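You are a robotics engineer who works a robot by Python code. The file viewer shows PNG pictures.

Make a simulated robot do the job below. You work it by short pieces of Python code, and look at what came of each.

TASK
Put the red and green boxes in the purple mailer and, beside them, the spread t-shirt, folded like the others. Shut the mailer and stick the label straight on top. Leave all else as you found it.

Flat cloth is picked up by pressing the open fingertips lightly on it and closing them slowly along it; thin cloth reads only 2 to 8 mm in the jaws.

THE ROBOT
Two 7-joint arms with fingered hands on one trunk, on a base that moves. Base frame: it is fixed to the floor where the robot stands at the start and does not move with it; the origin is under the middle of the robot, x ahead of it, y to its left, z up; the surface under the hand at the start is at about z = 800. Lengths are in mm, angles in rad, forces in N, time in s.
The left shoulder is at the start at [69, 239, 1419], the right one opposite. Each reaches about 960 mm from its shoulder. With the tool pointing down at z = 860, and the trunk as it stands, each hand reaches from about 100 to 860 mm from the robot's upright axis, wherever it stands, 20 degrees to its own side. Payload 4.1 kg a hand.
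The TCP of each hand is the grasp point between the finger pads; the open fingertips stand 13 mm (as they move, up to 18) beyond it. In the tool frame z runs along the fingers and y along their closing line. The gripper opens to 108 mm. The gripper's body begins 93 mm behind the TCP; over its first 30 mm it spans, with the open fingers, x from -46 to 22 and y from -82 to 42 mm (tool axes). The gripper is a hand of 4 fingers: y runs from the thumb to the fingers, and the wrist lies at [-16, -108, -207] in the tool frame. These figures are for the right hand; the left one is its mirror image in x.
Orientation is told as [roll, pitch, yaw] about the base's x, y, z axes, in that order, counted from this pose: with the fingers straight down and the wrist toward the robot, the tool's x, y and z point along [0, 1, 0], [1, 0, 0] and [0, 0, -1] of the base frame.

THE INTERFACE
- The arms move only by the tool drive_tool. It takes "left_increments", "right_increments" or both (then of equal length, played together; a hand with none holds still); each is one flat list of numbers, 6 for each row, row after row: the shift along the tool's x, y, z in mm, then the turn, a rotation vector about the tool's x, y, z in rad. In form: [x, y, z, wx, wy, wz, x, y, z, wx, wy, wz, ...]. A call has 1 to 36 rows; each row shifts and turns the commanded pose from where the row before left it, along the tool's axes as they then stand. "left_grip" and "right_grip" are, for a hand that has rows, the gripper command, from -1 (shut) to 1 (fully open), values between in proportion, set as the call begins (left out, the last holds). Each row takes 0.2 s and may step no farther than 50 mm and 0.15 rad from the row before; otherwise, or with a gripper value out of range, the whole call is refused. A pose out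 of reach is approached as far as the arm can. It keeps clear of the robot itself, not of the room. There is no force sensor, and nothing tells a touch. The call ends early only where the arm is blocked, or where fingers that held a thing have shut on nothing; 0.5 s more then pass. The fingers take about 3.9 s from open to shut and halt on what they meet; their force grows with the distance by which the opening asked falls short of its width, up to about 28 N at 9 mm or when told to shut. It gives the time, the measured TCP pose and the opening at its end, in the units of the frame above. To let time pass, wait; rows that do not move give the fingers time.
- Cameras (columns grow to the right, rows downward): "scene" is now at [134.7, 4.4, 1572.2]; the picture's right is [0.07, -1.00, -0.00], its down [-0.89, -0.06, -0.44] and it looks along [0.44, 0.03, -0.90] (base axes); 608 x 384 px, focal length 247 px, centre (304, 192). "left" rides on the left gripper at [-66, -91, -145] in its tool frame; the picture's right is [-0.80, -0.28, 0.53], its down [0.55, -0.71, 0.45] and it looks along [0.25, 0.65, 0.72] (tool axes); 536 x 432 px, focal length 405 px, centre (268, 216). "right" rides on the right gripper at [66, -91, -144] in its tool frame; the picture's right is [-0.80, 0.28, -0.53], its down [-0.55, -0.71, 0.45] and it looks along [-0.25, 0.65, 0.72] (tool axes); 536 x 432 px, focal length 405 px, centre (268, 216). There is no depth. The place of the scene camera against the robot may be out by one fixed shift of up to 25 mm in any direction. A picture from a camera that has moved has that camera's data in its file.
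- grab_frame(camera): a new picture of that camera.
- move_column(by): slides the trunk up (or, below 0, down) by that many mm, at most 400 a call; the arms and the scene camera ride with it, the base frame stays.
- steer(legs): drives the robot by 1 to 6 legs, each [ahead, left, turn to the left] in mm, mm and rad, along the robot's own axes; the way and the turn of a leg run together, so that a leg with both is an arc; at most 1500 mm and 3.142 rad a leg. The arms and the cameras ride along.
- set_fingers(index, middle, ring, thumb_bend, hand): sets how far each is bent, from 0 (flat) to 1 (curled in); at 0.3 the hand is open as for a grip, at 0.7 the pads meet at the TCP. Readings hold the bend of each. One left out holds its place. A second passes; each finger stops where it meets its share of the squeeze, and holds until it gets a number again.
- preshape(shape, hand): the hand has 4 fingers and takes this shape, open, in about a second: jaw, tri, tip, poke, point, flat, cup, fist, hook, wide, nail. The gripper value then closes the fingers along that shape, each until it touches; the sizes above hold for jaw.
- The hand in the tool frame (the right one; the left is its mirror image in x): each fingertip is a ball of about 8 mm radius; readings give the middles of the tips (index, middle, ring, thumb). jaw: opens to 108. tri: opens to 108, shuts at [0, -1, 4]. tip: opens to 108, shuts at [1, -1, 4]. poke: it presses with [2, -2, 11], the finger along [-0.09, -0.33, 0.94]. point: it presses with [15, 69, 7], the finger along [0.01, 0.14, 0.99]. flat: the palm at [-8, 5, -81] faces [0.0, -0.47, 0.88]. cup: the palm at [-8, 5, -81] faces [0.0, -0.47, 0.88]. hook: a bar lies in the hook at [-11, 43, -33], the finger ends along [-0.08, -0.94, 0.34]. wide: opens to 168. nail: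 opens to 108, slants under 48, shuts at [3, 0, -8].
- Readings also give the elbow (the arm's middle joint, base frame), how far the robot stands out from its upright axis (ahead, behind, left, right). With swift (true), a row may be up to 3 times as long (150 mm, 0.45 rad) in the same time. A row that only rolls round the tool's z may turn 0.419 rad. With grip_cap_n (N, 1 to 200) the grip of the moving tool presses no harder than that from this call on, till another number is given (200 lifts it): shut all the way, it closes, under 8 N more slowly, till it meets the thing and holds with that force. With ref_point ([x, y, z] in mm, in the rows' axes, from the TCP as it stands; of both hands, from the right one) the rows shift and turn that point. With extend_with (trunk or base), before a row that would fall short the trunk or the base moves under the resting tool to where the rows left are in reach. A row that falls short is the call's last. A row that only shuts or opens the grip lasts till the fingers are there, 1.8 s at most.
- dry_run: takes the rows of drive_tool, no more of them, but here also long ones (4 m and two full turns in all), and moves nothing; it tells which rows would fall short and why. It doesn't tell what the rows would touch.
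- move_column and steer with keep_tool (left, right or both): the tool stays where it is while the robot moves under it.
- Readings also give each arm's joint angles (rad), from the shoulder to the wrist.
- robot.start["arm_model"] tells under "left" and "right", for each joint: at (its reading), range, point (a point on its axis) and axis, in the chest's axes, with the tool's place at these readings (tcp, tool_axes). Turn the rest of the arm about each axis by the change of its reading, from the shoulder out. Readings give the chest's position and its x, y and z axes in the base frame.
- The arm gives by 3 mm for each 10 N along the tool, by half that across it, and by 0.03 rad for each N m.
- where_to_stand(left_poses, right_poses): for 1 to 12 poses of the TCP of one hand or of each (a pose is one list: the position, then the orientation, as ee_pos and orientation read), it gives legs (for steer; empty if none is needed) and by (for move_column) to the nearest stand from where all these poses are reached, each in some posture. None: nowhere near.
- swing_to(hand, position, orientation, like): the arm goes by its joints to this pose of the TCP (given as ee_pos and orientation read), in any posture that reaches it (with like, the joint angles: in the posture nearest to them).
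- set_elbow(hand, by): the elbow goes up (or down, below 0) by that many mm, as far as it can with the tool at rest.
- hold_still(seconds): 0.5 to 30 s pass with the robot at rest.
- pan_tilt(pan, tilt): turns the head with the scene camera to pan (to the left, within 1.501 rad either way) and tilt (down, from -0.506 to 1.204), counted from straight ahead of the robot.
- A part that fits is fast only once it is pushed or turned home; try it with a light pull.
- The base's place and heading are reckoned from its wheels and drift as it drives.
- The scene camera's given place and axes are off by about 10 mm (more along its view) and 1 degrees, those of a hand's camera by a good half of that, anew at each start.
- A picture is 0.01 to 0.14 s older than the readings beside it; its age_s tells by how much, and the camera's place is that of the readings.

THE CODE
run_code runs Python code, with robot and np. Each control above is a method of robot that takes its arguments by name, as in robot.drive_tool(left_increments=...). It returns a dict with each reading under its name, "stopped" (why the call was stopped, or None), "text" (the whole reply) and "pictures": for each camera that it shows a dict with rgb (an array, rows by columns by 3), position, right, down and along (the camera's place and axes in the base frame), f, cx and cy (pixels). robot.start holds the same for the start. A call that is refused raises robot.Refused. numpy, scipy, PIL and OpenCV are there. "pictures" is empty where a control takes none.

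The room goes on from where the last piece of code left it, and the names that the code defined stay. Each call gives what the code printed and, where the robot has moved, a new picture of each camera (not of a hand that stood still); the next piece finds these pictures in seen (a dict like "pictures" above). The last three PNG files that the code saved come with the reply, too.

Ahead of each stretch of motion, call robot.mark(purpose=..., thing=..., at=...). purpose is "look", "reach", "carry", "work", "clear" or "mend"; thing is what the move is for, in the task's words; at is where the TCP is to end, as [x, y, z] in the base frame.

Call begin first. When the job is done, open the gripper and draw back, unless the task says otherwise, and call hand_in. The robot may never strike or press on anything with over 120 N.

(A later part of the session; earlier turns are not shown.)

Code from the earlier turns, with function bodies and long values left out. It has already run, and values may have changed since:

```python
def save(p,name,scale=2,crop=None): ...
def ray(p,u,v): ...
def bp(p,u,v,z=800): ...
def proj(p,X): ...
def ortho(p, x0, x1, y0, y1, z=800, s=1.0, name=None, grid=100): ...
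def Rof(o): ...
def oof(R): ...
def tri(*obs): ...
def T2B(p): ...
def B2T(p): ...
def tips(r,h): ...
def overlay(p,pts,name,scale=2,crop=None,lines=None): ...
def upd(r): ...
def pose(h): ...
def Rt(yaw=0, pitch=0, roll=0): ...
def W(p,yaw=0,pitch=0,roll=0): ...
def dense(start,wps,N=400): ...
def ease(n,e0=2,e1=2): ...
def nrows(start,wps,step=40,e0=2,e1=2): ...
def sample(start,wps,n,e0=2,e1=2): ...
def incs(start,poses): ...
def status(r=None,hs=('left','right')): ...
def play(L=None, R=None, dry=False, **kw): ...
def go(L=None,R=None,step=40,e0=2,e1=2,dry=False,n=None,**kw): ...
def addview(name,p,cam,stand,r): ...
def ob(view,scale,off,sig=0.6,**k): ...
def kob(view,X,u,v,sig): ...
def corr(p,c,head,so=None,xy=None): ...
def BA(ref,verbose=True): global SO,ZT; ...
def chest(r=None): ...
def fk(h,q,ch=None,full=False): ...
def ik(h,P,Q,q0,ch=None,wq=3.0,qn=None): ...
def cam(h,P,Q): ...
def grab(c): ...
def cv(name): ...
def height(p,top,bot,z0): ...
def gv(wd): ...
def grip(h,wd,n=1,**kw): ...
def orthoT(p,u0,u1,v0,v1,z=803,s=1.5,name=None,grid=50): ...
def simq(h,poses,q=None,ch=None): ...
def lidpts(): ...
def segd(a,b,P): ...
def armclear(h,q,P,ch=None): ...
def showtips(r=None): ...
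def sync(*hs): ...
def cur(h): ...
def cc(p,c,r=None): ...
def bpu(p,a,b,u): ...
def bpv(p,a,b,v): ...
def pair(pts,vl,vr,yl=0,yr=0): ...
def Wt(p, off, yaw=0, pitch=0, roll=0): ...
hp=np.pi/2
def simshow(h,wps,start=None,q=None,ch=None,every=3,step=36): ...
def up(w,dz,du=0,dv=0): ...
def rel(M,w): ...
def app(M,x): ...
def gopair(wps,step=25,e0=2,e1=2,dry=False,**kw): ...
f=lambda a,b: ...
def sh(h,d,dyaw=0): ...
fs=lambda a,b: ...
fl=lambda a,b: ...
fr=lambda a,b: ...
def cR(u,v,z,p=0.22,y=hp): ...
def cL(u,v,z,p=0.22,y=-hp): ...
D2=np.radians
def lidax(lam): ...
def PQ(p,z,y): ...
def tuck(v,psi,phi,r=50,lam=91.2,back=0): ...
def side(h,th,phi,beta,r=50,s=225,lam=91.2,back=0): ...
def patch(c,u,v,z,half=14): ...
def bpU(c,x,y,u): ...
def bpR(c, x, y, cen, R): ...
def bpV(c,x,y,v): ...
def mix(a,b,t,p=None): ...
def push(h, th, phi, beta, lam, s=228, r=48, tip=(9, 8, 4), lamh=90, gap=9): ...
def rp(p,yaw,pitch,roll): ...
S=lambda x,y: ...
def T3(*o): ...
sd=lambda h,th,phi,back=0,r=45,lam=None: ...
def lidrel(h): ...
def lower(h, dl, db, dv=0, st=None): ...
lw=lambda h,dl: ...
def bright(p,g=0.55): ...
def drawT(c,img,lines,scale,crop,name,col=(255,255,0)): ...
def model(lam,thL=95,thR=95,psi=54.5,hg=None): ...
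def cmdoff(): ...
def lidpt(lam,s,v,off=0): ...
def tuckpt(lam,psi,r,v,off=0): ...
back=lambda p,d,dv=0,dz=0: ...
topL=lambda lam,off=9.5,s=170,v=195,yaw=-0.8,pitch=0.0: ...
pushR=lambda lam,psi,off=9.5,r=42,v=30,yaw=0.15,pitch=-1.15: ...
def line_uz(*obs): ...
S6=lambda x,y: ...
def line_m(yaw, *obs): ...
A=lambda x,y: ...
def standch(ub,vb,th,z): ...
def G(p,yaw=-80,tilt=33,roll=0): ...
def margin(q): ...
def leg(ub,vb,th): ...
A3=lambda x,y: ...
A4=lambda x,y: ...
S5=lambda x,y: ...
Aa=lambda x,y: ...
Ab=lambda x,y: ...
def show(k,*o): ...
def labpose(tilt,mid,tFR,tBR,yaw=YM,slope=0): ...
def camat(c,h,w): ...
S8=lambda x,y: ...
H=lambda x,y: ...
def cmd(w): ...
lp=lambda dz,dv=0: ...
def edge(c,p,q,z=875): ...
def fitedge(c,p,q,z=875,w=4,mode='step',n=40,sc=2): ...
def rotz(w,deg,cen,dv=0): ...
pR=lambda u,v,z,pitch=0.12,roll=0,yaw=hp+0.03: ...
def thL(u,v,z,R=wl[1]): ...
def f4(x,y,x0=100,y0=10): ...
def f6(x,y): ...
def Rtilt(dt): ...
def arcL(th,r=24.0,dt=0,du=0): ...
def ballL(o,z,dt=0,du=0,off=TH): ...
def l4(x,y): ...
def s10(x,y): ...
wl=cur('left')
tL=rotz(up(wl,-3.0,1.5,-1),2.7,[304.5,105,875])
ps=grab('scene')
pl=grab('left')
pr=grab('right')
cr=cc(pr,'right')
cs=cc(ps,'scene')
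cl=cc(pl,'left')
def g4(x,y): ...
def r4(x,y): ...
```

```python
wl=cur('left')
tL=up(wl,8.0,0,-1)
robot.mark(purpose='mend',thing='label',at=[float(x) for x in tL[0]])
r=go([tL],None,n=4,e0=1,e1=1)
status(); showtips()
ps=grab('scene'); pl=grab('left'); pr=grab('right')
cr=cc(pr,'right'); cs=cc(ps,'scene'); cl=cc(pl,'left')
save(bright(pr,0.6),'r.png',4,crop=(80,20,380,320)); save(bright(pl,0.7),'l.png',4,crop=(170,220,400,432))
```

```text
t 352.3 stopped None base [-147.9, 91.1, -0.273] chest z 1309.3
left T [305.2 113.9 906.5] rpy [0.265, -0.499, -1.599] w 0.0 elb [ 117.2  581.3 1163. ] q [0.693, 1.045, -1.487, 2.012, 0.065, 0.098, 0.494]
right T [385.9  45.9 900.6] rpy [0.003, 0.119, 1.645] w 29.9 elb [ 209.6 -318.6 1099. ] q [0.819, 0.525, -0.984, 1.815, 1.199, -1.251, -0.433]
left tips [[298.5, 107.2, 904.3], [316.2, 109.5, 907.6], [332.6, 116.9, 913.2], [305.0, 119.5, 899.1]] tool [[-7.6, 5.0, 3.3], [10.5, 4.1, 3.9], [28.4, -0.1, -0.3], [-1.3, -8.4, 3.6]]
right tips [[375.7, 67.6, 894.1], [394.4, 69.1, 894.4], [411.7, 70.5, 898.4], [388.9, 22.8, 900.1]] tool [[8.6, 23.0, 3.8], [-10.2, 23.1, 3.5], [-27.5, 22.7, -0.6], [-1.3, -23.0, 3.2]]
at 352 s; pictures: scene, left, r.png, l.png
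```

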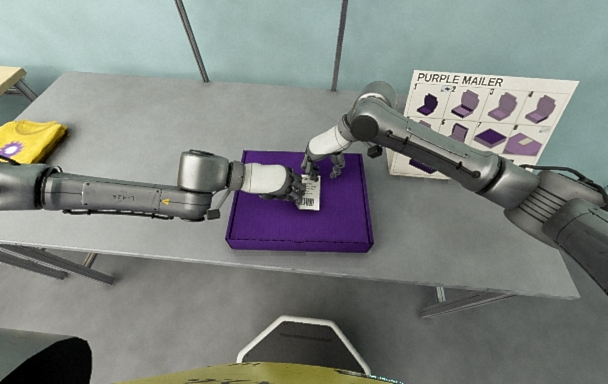

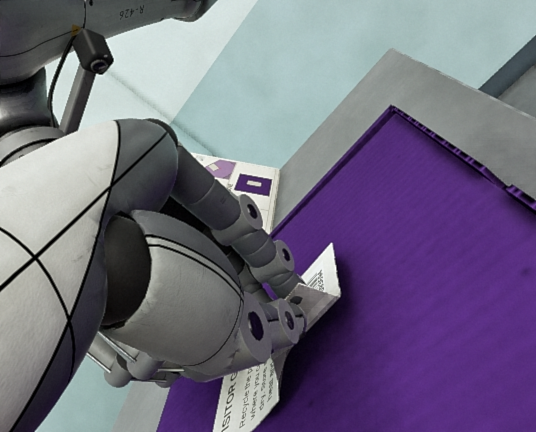

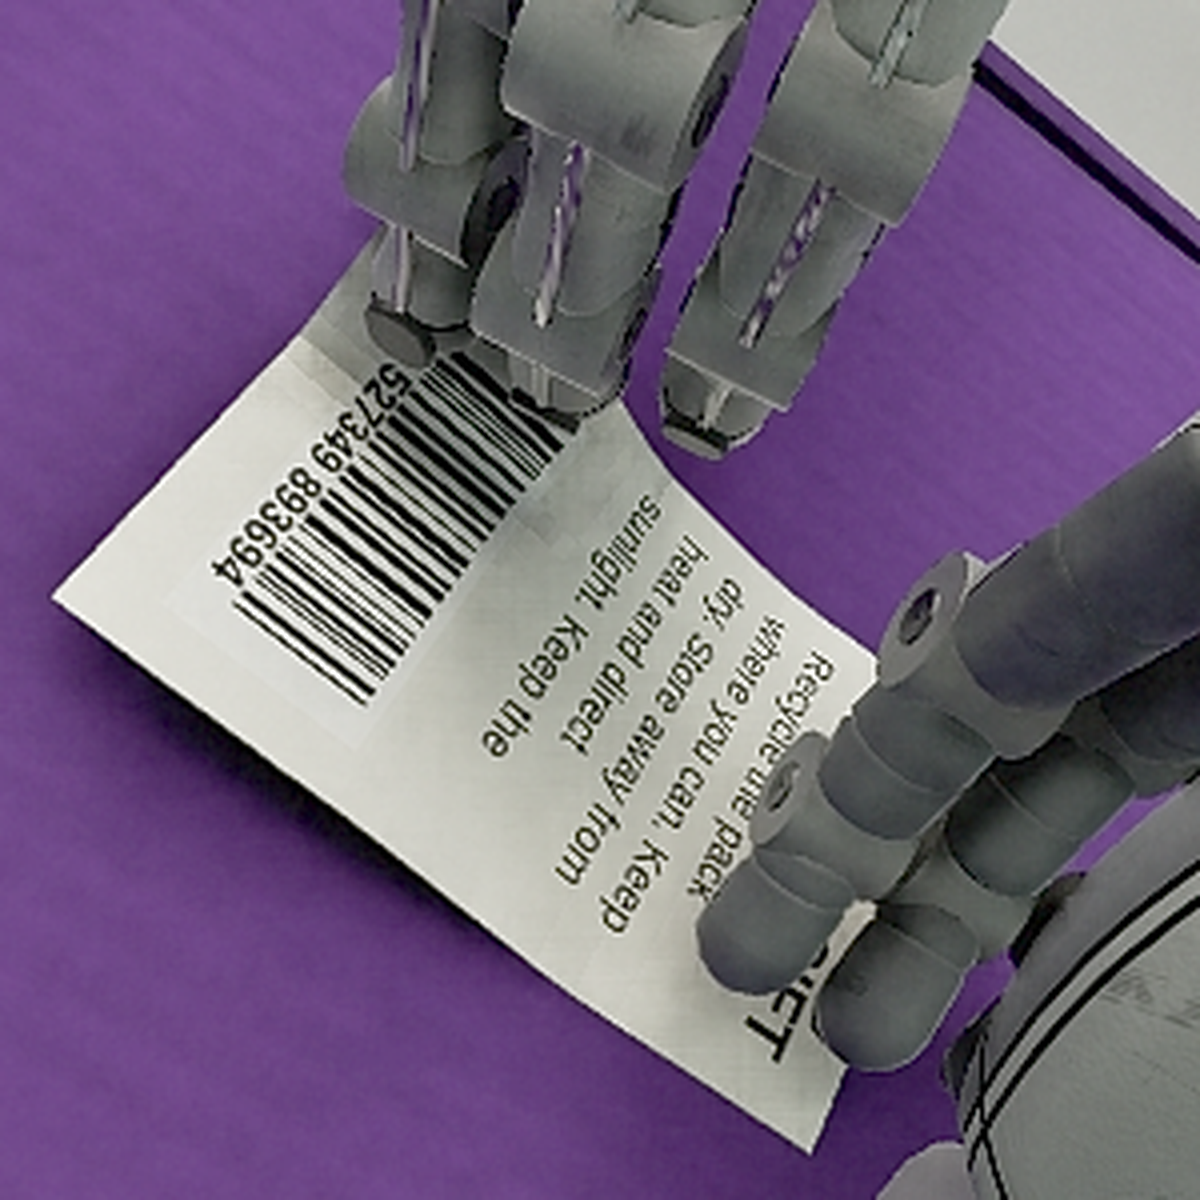

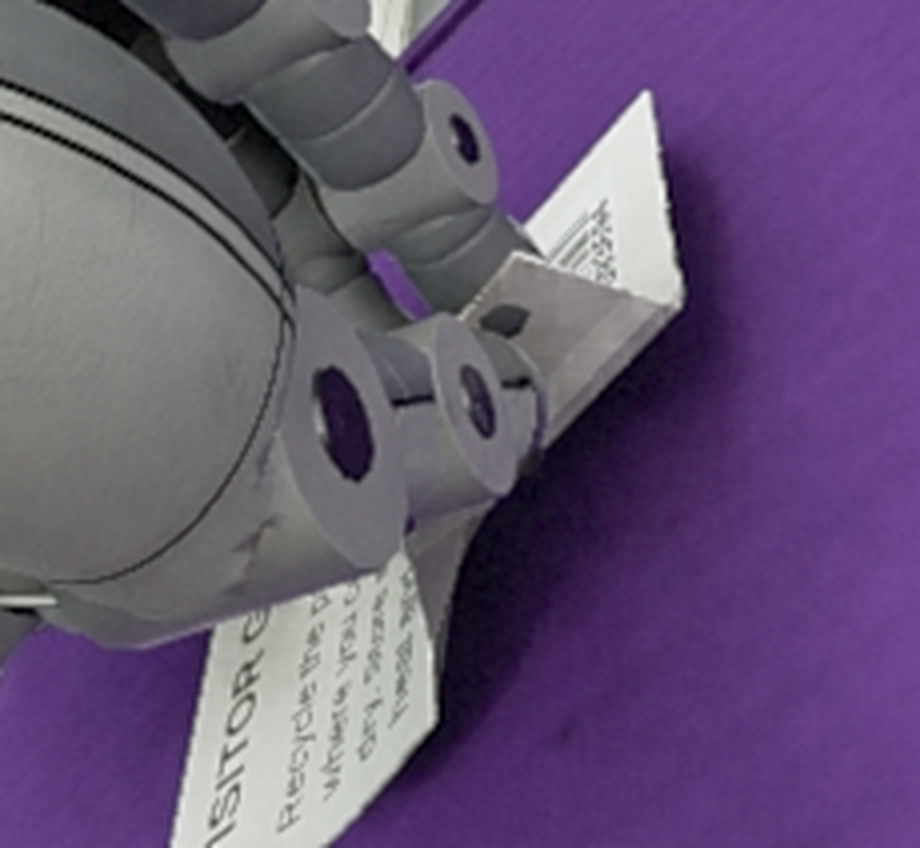

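```python
print('before: far edge',fitedge(cr,g4(610,1020),g4(800,1147),875),'mailer',fitedge(cr,(806,760),(798,860),875,w=6))
wl=cur('left')
tL=up(wl,0,-0.4,-4.0)
robot.mark(purpose='mend',thing='label',at=[float(x) for x in tL[0]])
r=go([tL],None,n=3,e0=1,e1=1)
status(); showtips()
ps=grab('scene'); pl=grab('left'); pr=grab('right')
cr=cc(pr,'right'); cs=cc(ps,'scene'); cl=cc(pl,'left')
save(bright(pr,0.6),'r.png',4,crop=(80,20,380,320))
print('after: far edge',fitedge(cr,g4(610,1025),g4(800,1150),875,w=6),'mailer',fitedge(cr,(806,760),(798,860),875,w=6))
print('back',fitedge(cs,f6(260,92),f6(570,104),875,w=3))
print('right',fitedge(cs,f6(955,250),f6(1008,650),875,w=3))
```

```text
before: far edge (array([384.6,  57.2]), 2.3, 0.03) mailer (array([489.8,  52.5]), 4.3, 0.09)
t 353.4 stopped None base [-147.9, 91.1, -0.273] chest z 1309.3
left T [304.8 110.2 906.7] rpy [0.265, -0.499, -1.599] w 0.0 elb [ 118.7  579.7 1161. ] q [0.695, 1.037, -1.487, 2.014, 0.065, 0.087, 0.496]
right T [385.8  46.  900.7] rpy [0.003, 0.119, 1.645] w 29.9 elb [ 209.6 -318.6 1099. ] q [0.819, 0.525, -0.984, 1.815, 1.199, -1.251, -0.433]
left tips [[296.4, 103.1, 903.7], [314.7, 103.8, 907.2], [332.2, 113.2, 913.4], [304.6, 115.7, 899.3]] tool [[-9.5, 5.0, 3.8], [9.1, 5.6, 5.1], [28.4, -0.1, -0.3], [-1.3, -8.4, 3.6]]
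right tips [[375.6, 67.7, 894.2], [394.3, 69.2, 894.5], [411.6, 70.6, 898.5], [388.8, 22.9, 900.2]] tool [[8.6, 23.0, 3.8], [-10.2, 23.1, 3.5], [-27.5, 22.7, -0.6], [-1.3, -23.0, 3.2]]
after: far edge (array([384.9,  57.3]), 2.46, 0.03) mailer (array([489.9,  52.8]), 4.33, 0.09)
back (array([480.8, 202.8]), 4.29, 0.48)
right (array([309.4, -75.3]), 4.16, 0.89)
at 353 s; pictures: scene, left, r.png
```

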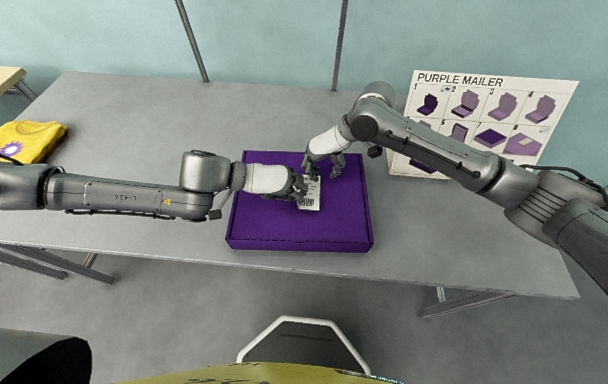

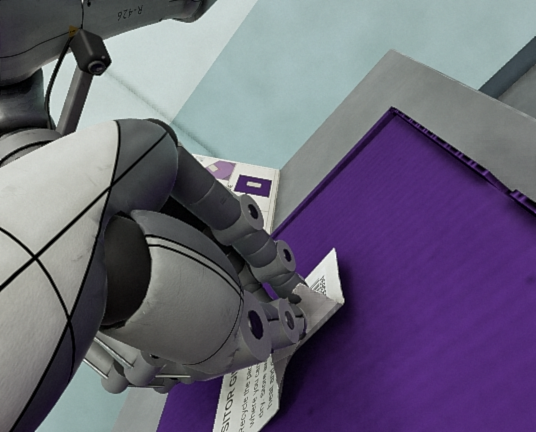

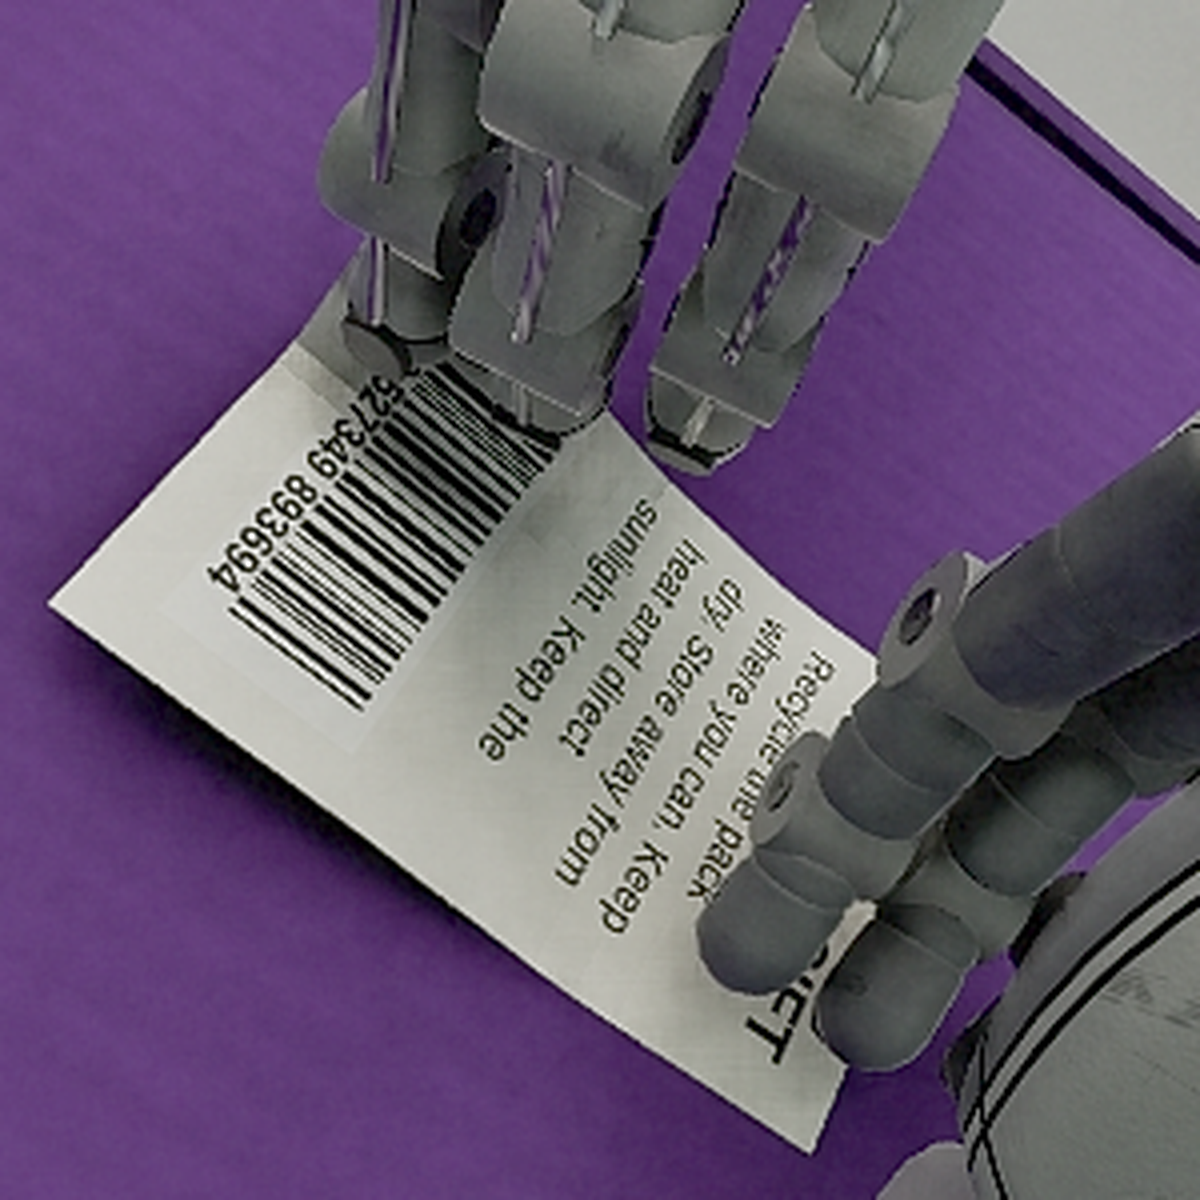

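```python
LY=D2(2.4); lu=np.array([np.cos(LY),np.sin(LY)]); lv=np.array([-np.sin(LY),np.cos(LY)]); LC=np.array([343.4,93.5])
def plate(i,j): return LC+37.7*i*lu+25.3*j*lv
YR=hp+LY+0.02
def prs(p,d): return pR(p[0],p[1]-0.85*max(d,0),883-d,yaw=YR)   # d: depth of the command under first touch
wl=cur('left'); tL=up(wl,-7.3,0.4,3.2)
p=plate(1,0); print(p)
Rs=sample(cur('right'),[pR(p[0]+1,p[1]-6,893,yaw=YR),prs(p,-5),prs(p,0)],5,1,0)+[prs(p,d) for d in (3,5.5,7,7)]
Ls=sample(wl,[tL],5,1,1)
robot.mark(purpose='work',thing='label',at=[float(x) for x in Rs[-1][0]])
r=play(Ls,Rs)
status(); showtips(); print('cmd',B2T(cur('right')[0]))
ps=grab('scene'); pl=grab('left'); pr=grab('right')
cr=cc(pr,'right'); cs=cc(ps,'scene'); cl=cc(pl,'left')
save(bright(pr,0.6),'r.png',2); save(bright(pl,0.7),'l.png',4,crop=(170,220,400,432))
```

```text
[381.1  95.1]
t 355.7 stopped None base [-147.9, 91.2, -0.273] chest z 1309.4
left T [304.2 113.2 899.3] rpy [0.265, -0.499, -1.599] w 0.0 elb [ 116.8  579.1 1157. ] q [0.682, 1.03, -1.485, 1.993, 0.063, 0.105, 0.485]
right T [382.9  71.2 890.2] rpy [-0.005, 0.101, 1.637] w 29.2 elb [ 209.9 -300.9 1090. ] q [0.813, 0.476, -1.005, 1.782, 1.159, -1.218, -0.419]
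left tips [[295.8, 106.1, 896.3], [315.0, 108.6, 899.9], [331.6, 116.3, 906.0], [303.4, 119.5, 894.2]] tool [[-9.5, 5.0, 3.8], [10.1, 4.1, 4.3], [28.4, -0.1, -0.3], [-1.4, -7.9, 1.2]]
right tips [[372.7, 94.0, 882.2], [391.6, 94.5, 884.4], [408.8, 95.6, 888.6], [385.7, 48.1, 889.3]] tool [[8.7, 24.1, 5.6], [-10.2, 23.1, 3.5], [-27.5, 22.7, -0.6], [-1.3, -23.0, 3.2]]
cmd [382.5  66.5 882.8]
at 356 s; pictures: scene, right, left, r.png, l.png
```

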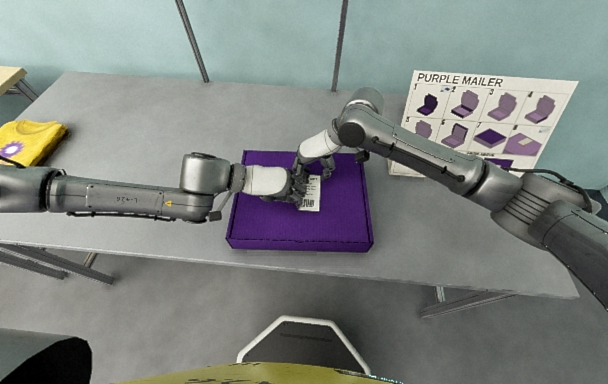

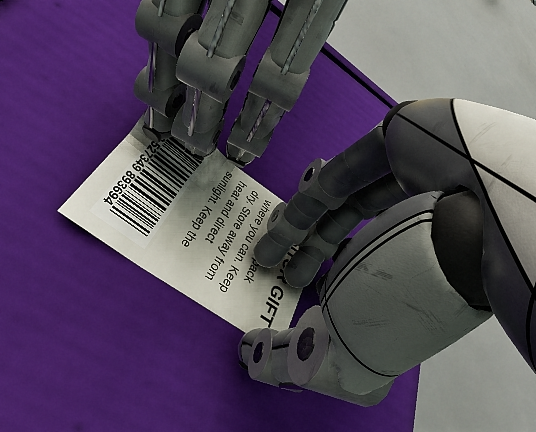

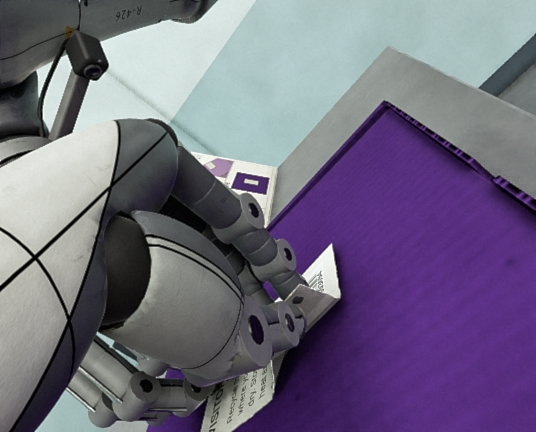

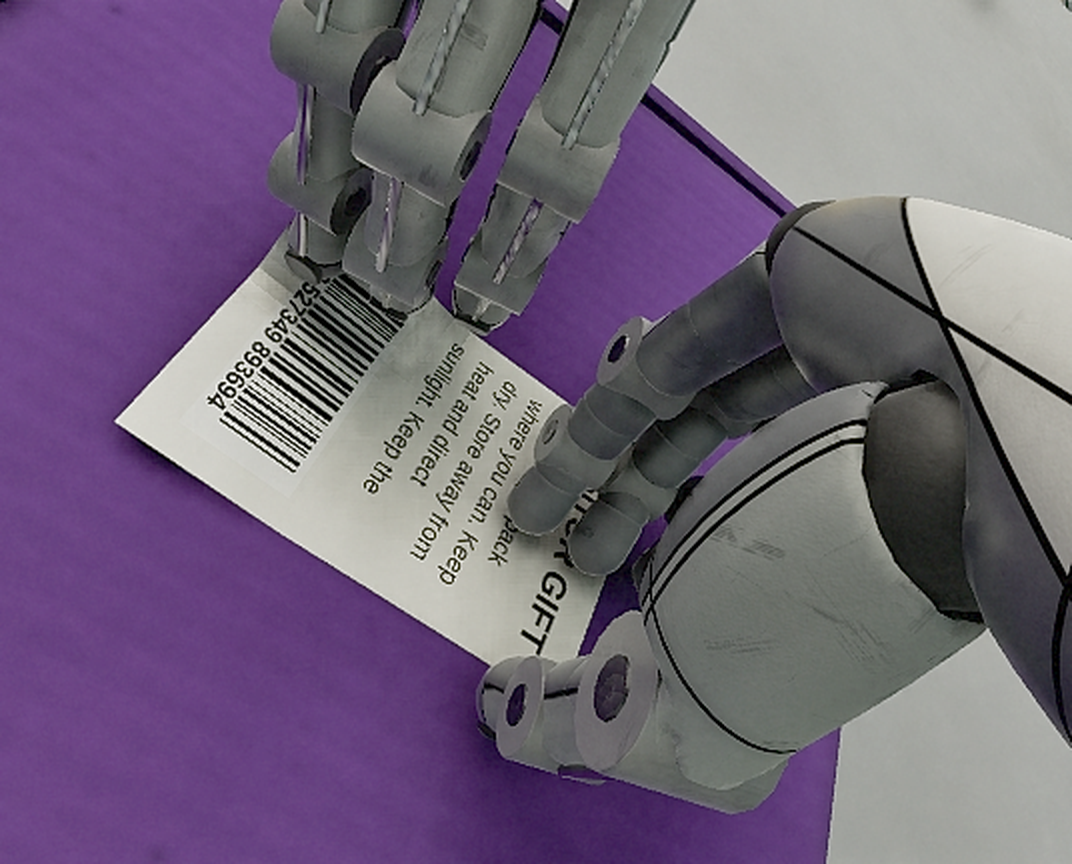

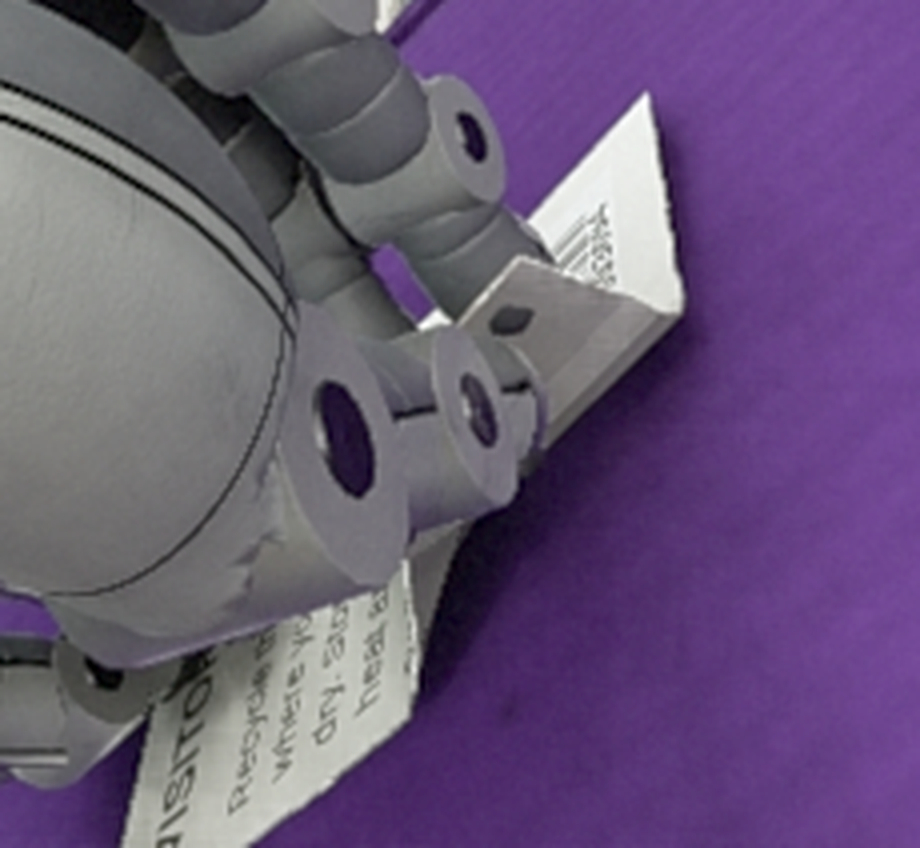

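```python
wl=cur('left')
seq=[up(wl,z,0,dv) for z,dv in ((0,0),(0.5,0.5),(1,2),(1,5),(1,10),(1,16),(2,23),(4,30),(8,37),(13,42))]
robot.mark(purpose='clear',thing='label',at=[float(x) for x in seq[-1][0]])
r=play(seq,None,left_grip=gv(28))
status(); showtips()
ps=grab('scene'); pl=grab('left'); pr=grab('right')
cr=cc(pr,'right'); cs=cc(ps,'scene'); cl=cc(pl,'left')
save(bright(pr,0.6),'r.png',2); save(bright(pl,0.7),'l.png',4,crop=(170,220,400,432))
print('label right edge',fitedge(cr,(220,490),(480,660),875,w=6),'mailer',fitedge(cr,(840,740),(828,860),875,w=6))
```

```text
t 359.2 stopped None base [-147.9, 91.1, -0.273] chest z 1309.4
left T [304.5 155.3 911.9] rpy [0.265, -0.499, -1.599] w 28.1 elb [  99.9  602.5 1186. ] q [0.682, 1.138, -1.487, 2.011, 0.068, 0.194, 0.487]
right T [383.   70.1 889.4] rpy [-0.009, 0.105, 1.637] w 29.2 elb [ 208.9 -301.2 1089. ] q [0.812, 0.476, -1.007, 1.784, 1.152, -1.218, -0.417]
left tips [[297.1, 134.2, 916.2], [314.5, 135.2, 920.6], [330.9, 138.0, 929.5], [307.1, 174.4, 898.6]] tool [[-8.2, 20.8, 4.4], [9.7, 21.6, 4.6], [27.9, 23.0, -0.2], [1.3, -23.2, 3.0]]
right tips [[372.4, 90.0, 883.3], [391.7, 93.3, 883.6], [408.9, 94.5, 887.9], [385.8, 47.0, 888.6]] tool [[9.3, 21.1, 3.8], [-10.2, 23.1, 3.5], [-27.5, 22.7, -0.6], [-1.3, -23.0, 3.2]]
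label right edge (array([344.8,  55.7]), 2.17, 0.03) mailer (array([487.6,  79.2]), 4.43, 0.1)
at 359 s; pictures: scene, left, r.png, l.png
```

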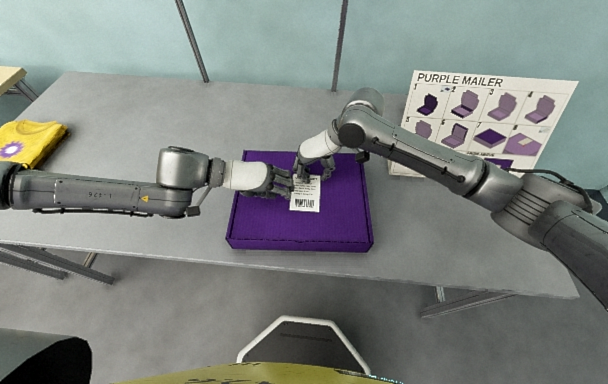

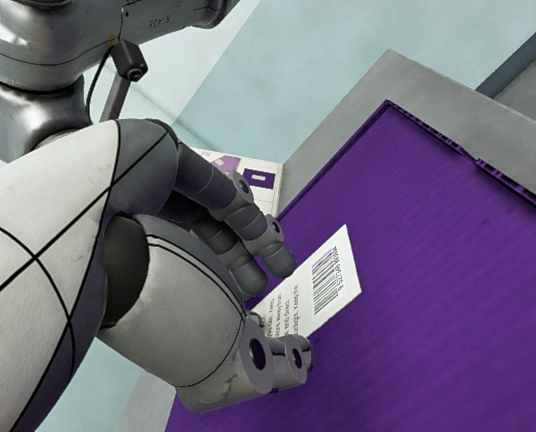

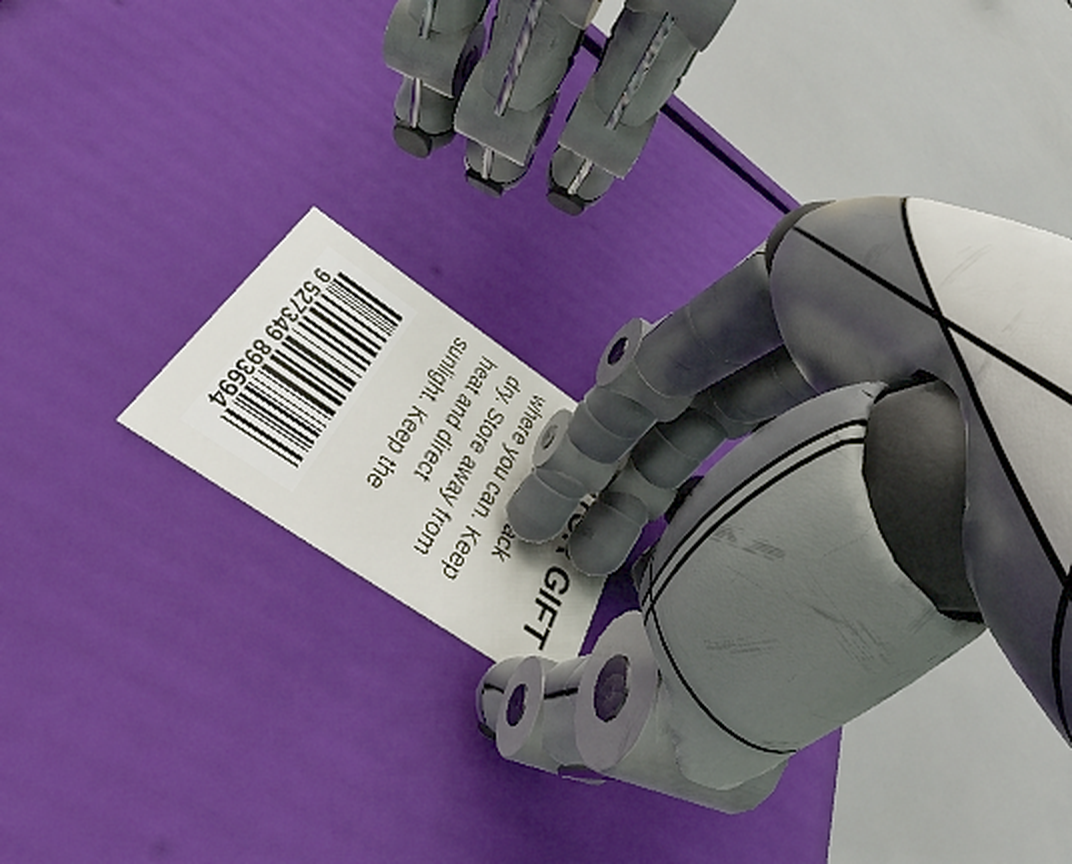

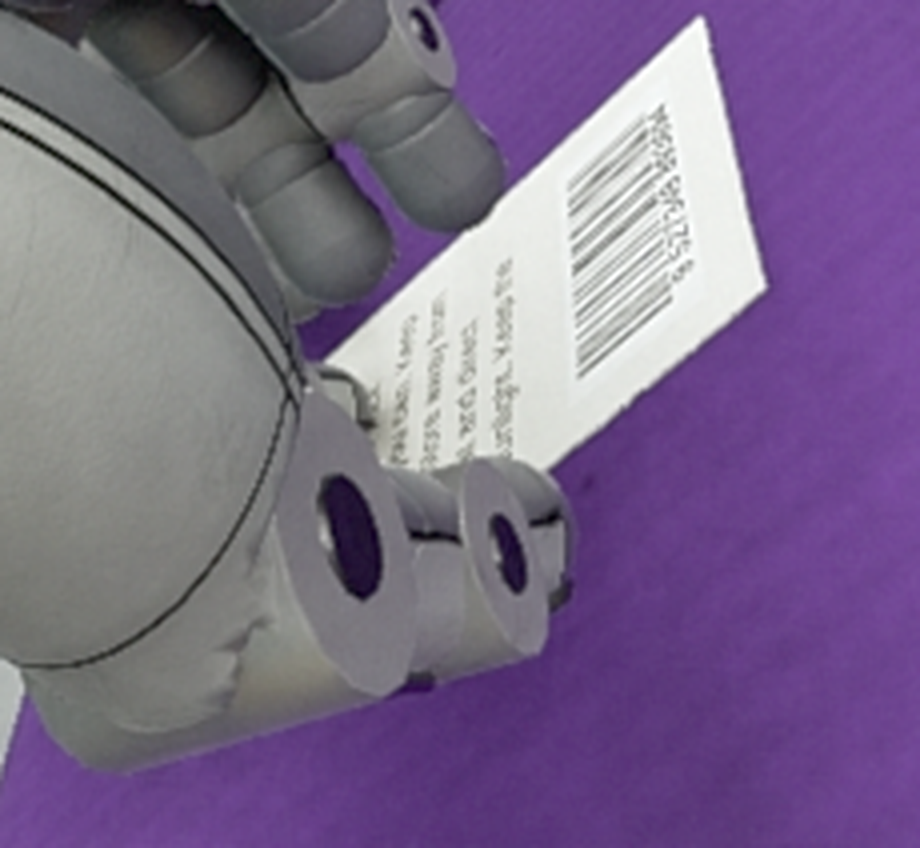

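```python
LY=D2(2.2); lu=np.array([np.cos(LY),np.sin(LY)]); lv=np.array([-np.sin(LY),np.cos(LY)]); LC=np.array([343.4,93.7])
def prs(p,d):
    z0=883-(381-p[0])*0.017
    return pR(p[0],p[1]-0.75*max(d,0),z0-d,yaw=YR)
order=[(1,-1),(0,-1),(-1,-1),(-1,0),(0,0),(1,1),(0,1),(-1,1)]
def dabs(p0,order):
    s=[]
    for ij in order:
        p=plate(*ij)
        s+=[prs(p0,1),prs(p0+0.15*(p-p0),-6),prs(p0+0.85*(p-p0),-6),prs(p,-0.5),prs(p,5),prs(p,9),prs(p,9),prs(p,9)]
        p0=p
    return s
Rs=dabs(plate(1,0),order[:4]); Rs2=dabs(plate(*order[3]),order[4:])
wl=cur('left'); endL=(T2B([275,340,1020]),wl[1])
Ls=sample(wl,[up(wl,35,-8,50),endL],12,2,3)
r=play(Ls,Rs,dry=True)
robot.mark(purpose='work',thing='label',at=[float(x) for x in Rs[-1][0]])
r=play(Ls,Rs,left_grip=1,grip_cap_n=200)
status(); showtips(); print('cmd',B2T(cur('right')[0]))
ps=grab('scene'); pr=grab('right')
save(bright(pr,0.6),'r.png',2); save(bright(ps,0.7),'s.png',6,crop=(205,135,385,265))
```

```text
every row is in reach
left fingertips at the last pose, as now bent (base frame): [[343.0, 236.0, 1026.0], [360.0, 232.0, 1030.0], [377.0, 231.0, 1038.0], [363.0, 272.0, 1008.0]]
right fingertips at the last pose, as now bent (base frame): [[308.0, 0.0, 873.0], [327.0, -2.0, 873.0], [344.0, -5.0, 877.0], [309.0, -44.0, 880.0]]
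t 365.9 stopped None base [-147.9, 91.2, -0.273] chest z 1309.3
left T [ 274.1  339.6 1020.6] rpy [0.267, -0.501, -1.599] w 104.8 elb [  -2.   663.5 1347. ] q [0.737, 1.663, -1.527, 2.063, 0.084, 0.663, 0.532]
right T [307.1  67.8 888.3] rpy [-0.005, 0.098, 1.638] w 29.9 elb [ 177.8 -327.4 1066.9] q [0.709, 0.529, -1.054, 2.021, 1.028, -1.237, -0.264]
left tips [[265.6, 284.3, 1044.9], [282.3, 283.7, 1048.9], [299.9, 287.4, 1055.7], [283.1, 392.8, 991.8]] tool [[-8.1, 60.4, 3.3], [8.9, 62.4, 4.4], [27.9, 62.0, 1.3], [7.3, -60.7, 1.6]]
right tips [[297.0, 89.7, 881.0], [315.7, 91.0, 882.6], [333.0, 92.2, 886.8], [309.9, 44.7, 887.4]] tool [[8.6, 23.2, 5.0], [-10.2, 23.1, 3.5], [-27.5, 22.7, -0.6], [-1.3, -23.0, 3.2]]
cmd [307.1  62.9 879.5]
at 366 s; pictures: scene, right, left, r.png, s.png
```

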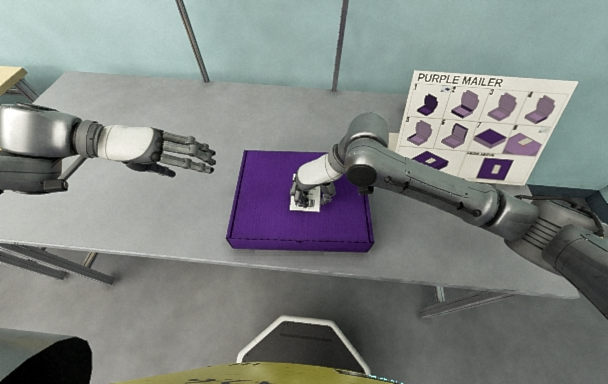

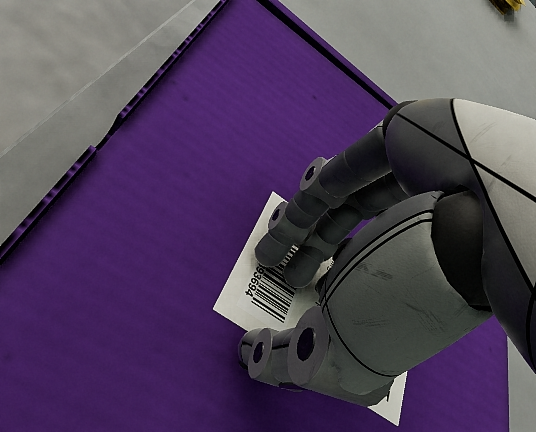

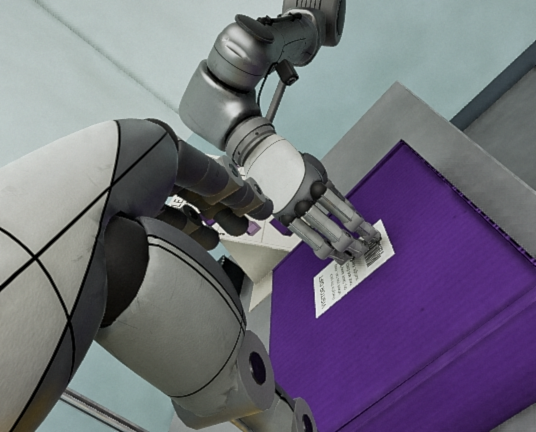

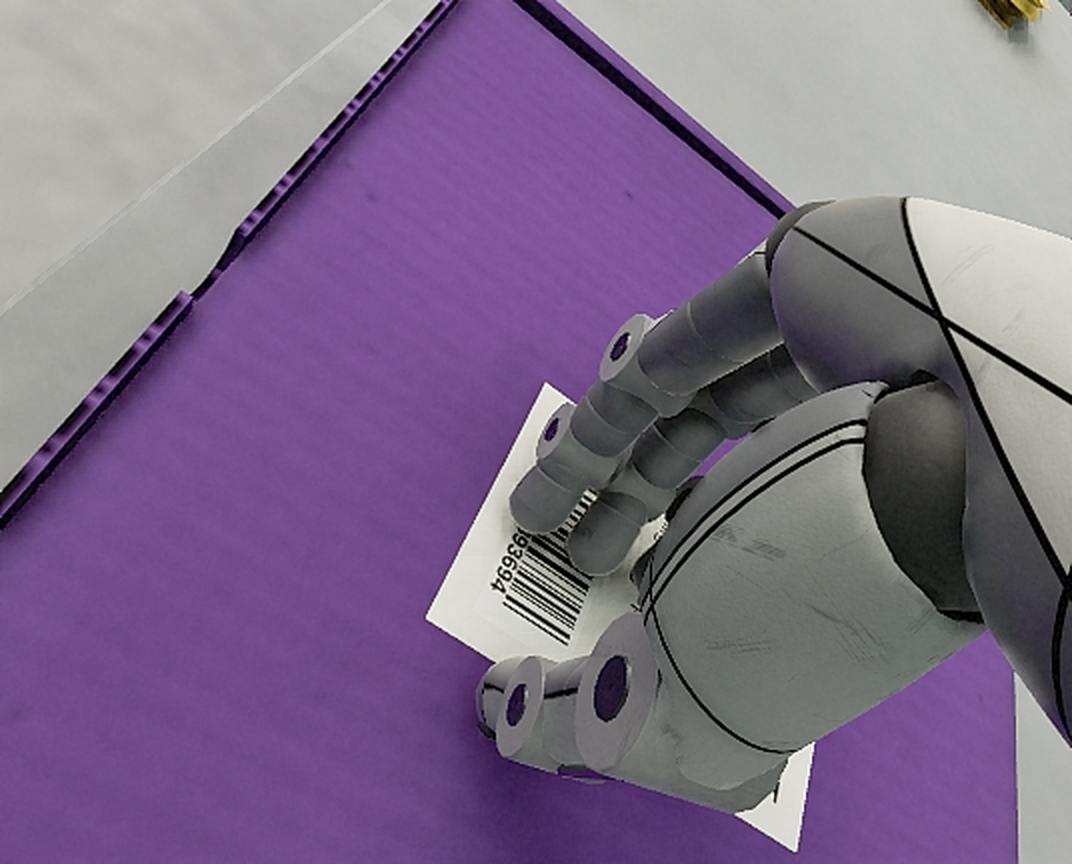

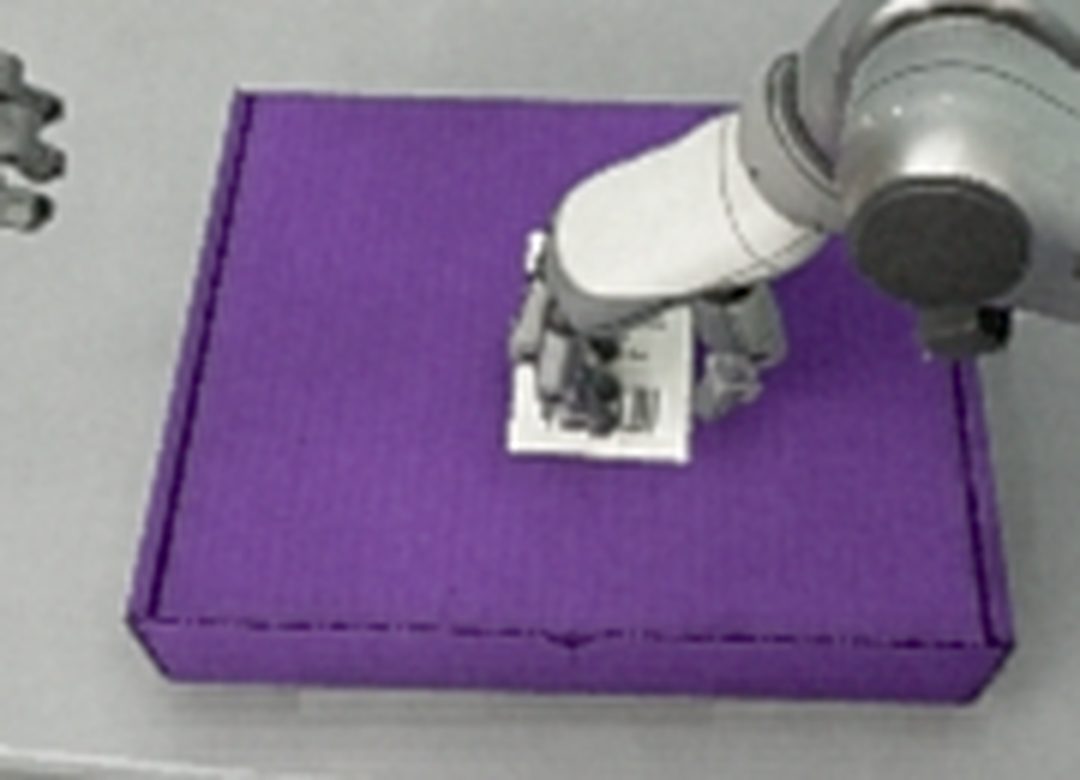

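```python
robot.mark(purpose='work',thing='label',at=[float(x) for x in Rs2[-1][0]])
r=play(None,Rs2)
status(); showtips(); print('cmd',B2T(cur('right')[0]))
ps=grab('scene'); pr=grab('right'); pl=grab('left')
save(bright(pr,0.6),'r.png',2); save(bright(pl,0.7),'l.png',5,crop=(270,130,490,370)); save(ps,'s.png',7,crop=(400,60,590,195))
```

```text
t 372.4 stopped None base [-147.9, 91.2, -0.273] chest z 1309.7
left T [ 274.5  339.6 1020.5] rpy [0.267, -0.501, -1.599] w 104.8 elb [  -3.   663.2 1347. ] q [0.735, 1.663, -1.527, 2.063, 0.086, 0.663, 0.531]
right T [306.3  92.2 888.6] rpy [-0.002, 0.101, 1.635] w 29.5 elb [ 185.2 -305.7 1064. ] q [0.728, 0.471, -1.072, 1.988, 1.002, -1.25, -0.232]
left tips [[266.0, 284.3, 1044.8], [282.6, 283.7, 1048.8], [300.3, 287.4, 1055.6], [283.4, 392.8, 991.7]] tool [[-8.1, 60.4, 3.3], [8.9, 62.4, 4.4], [27.9, 62.0, 1.3], [7.3, -60.7, 1.6]]
right tips [[296.3, 114.2, 881.3], [315.0, 115.5, 882.8], [332.3, 116.6, 887.0], [309.1, 69.2, 887.7]] tool [[8.6, 23.2, 5.0], [-10.2, 23.1, 3.5], [-27.5, 22.7, -0.6], [-1.3, -23.0, 3.2]]
cmd [306.2  88.2 879.5]
at 372 s; pictures: scene, right, r.png, l.png, s.png
```

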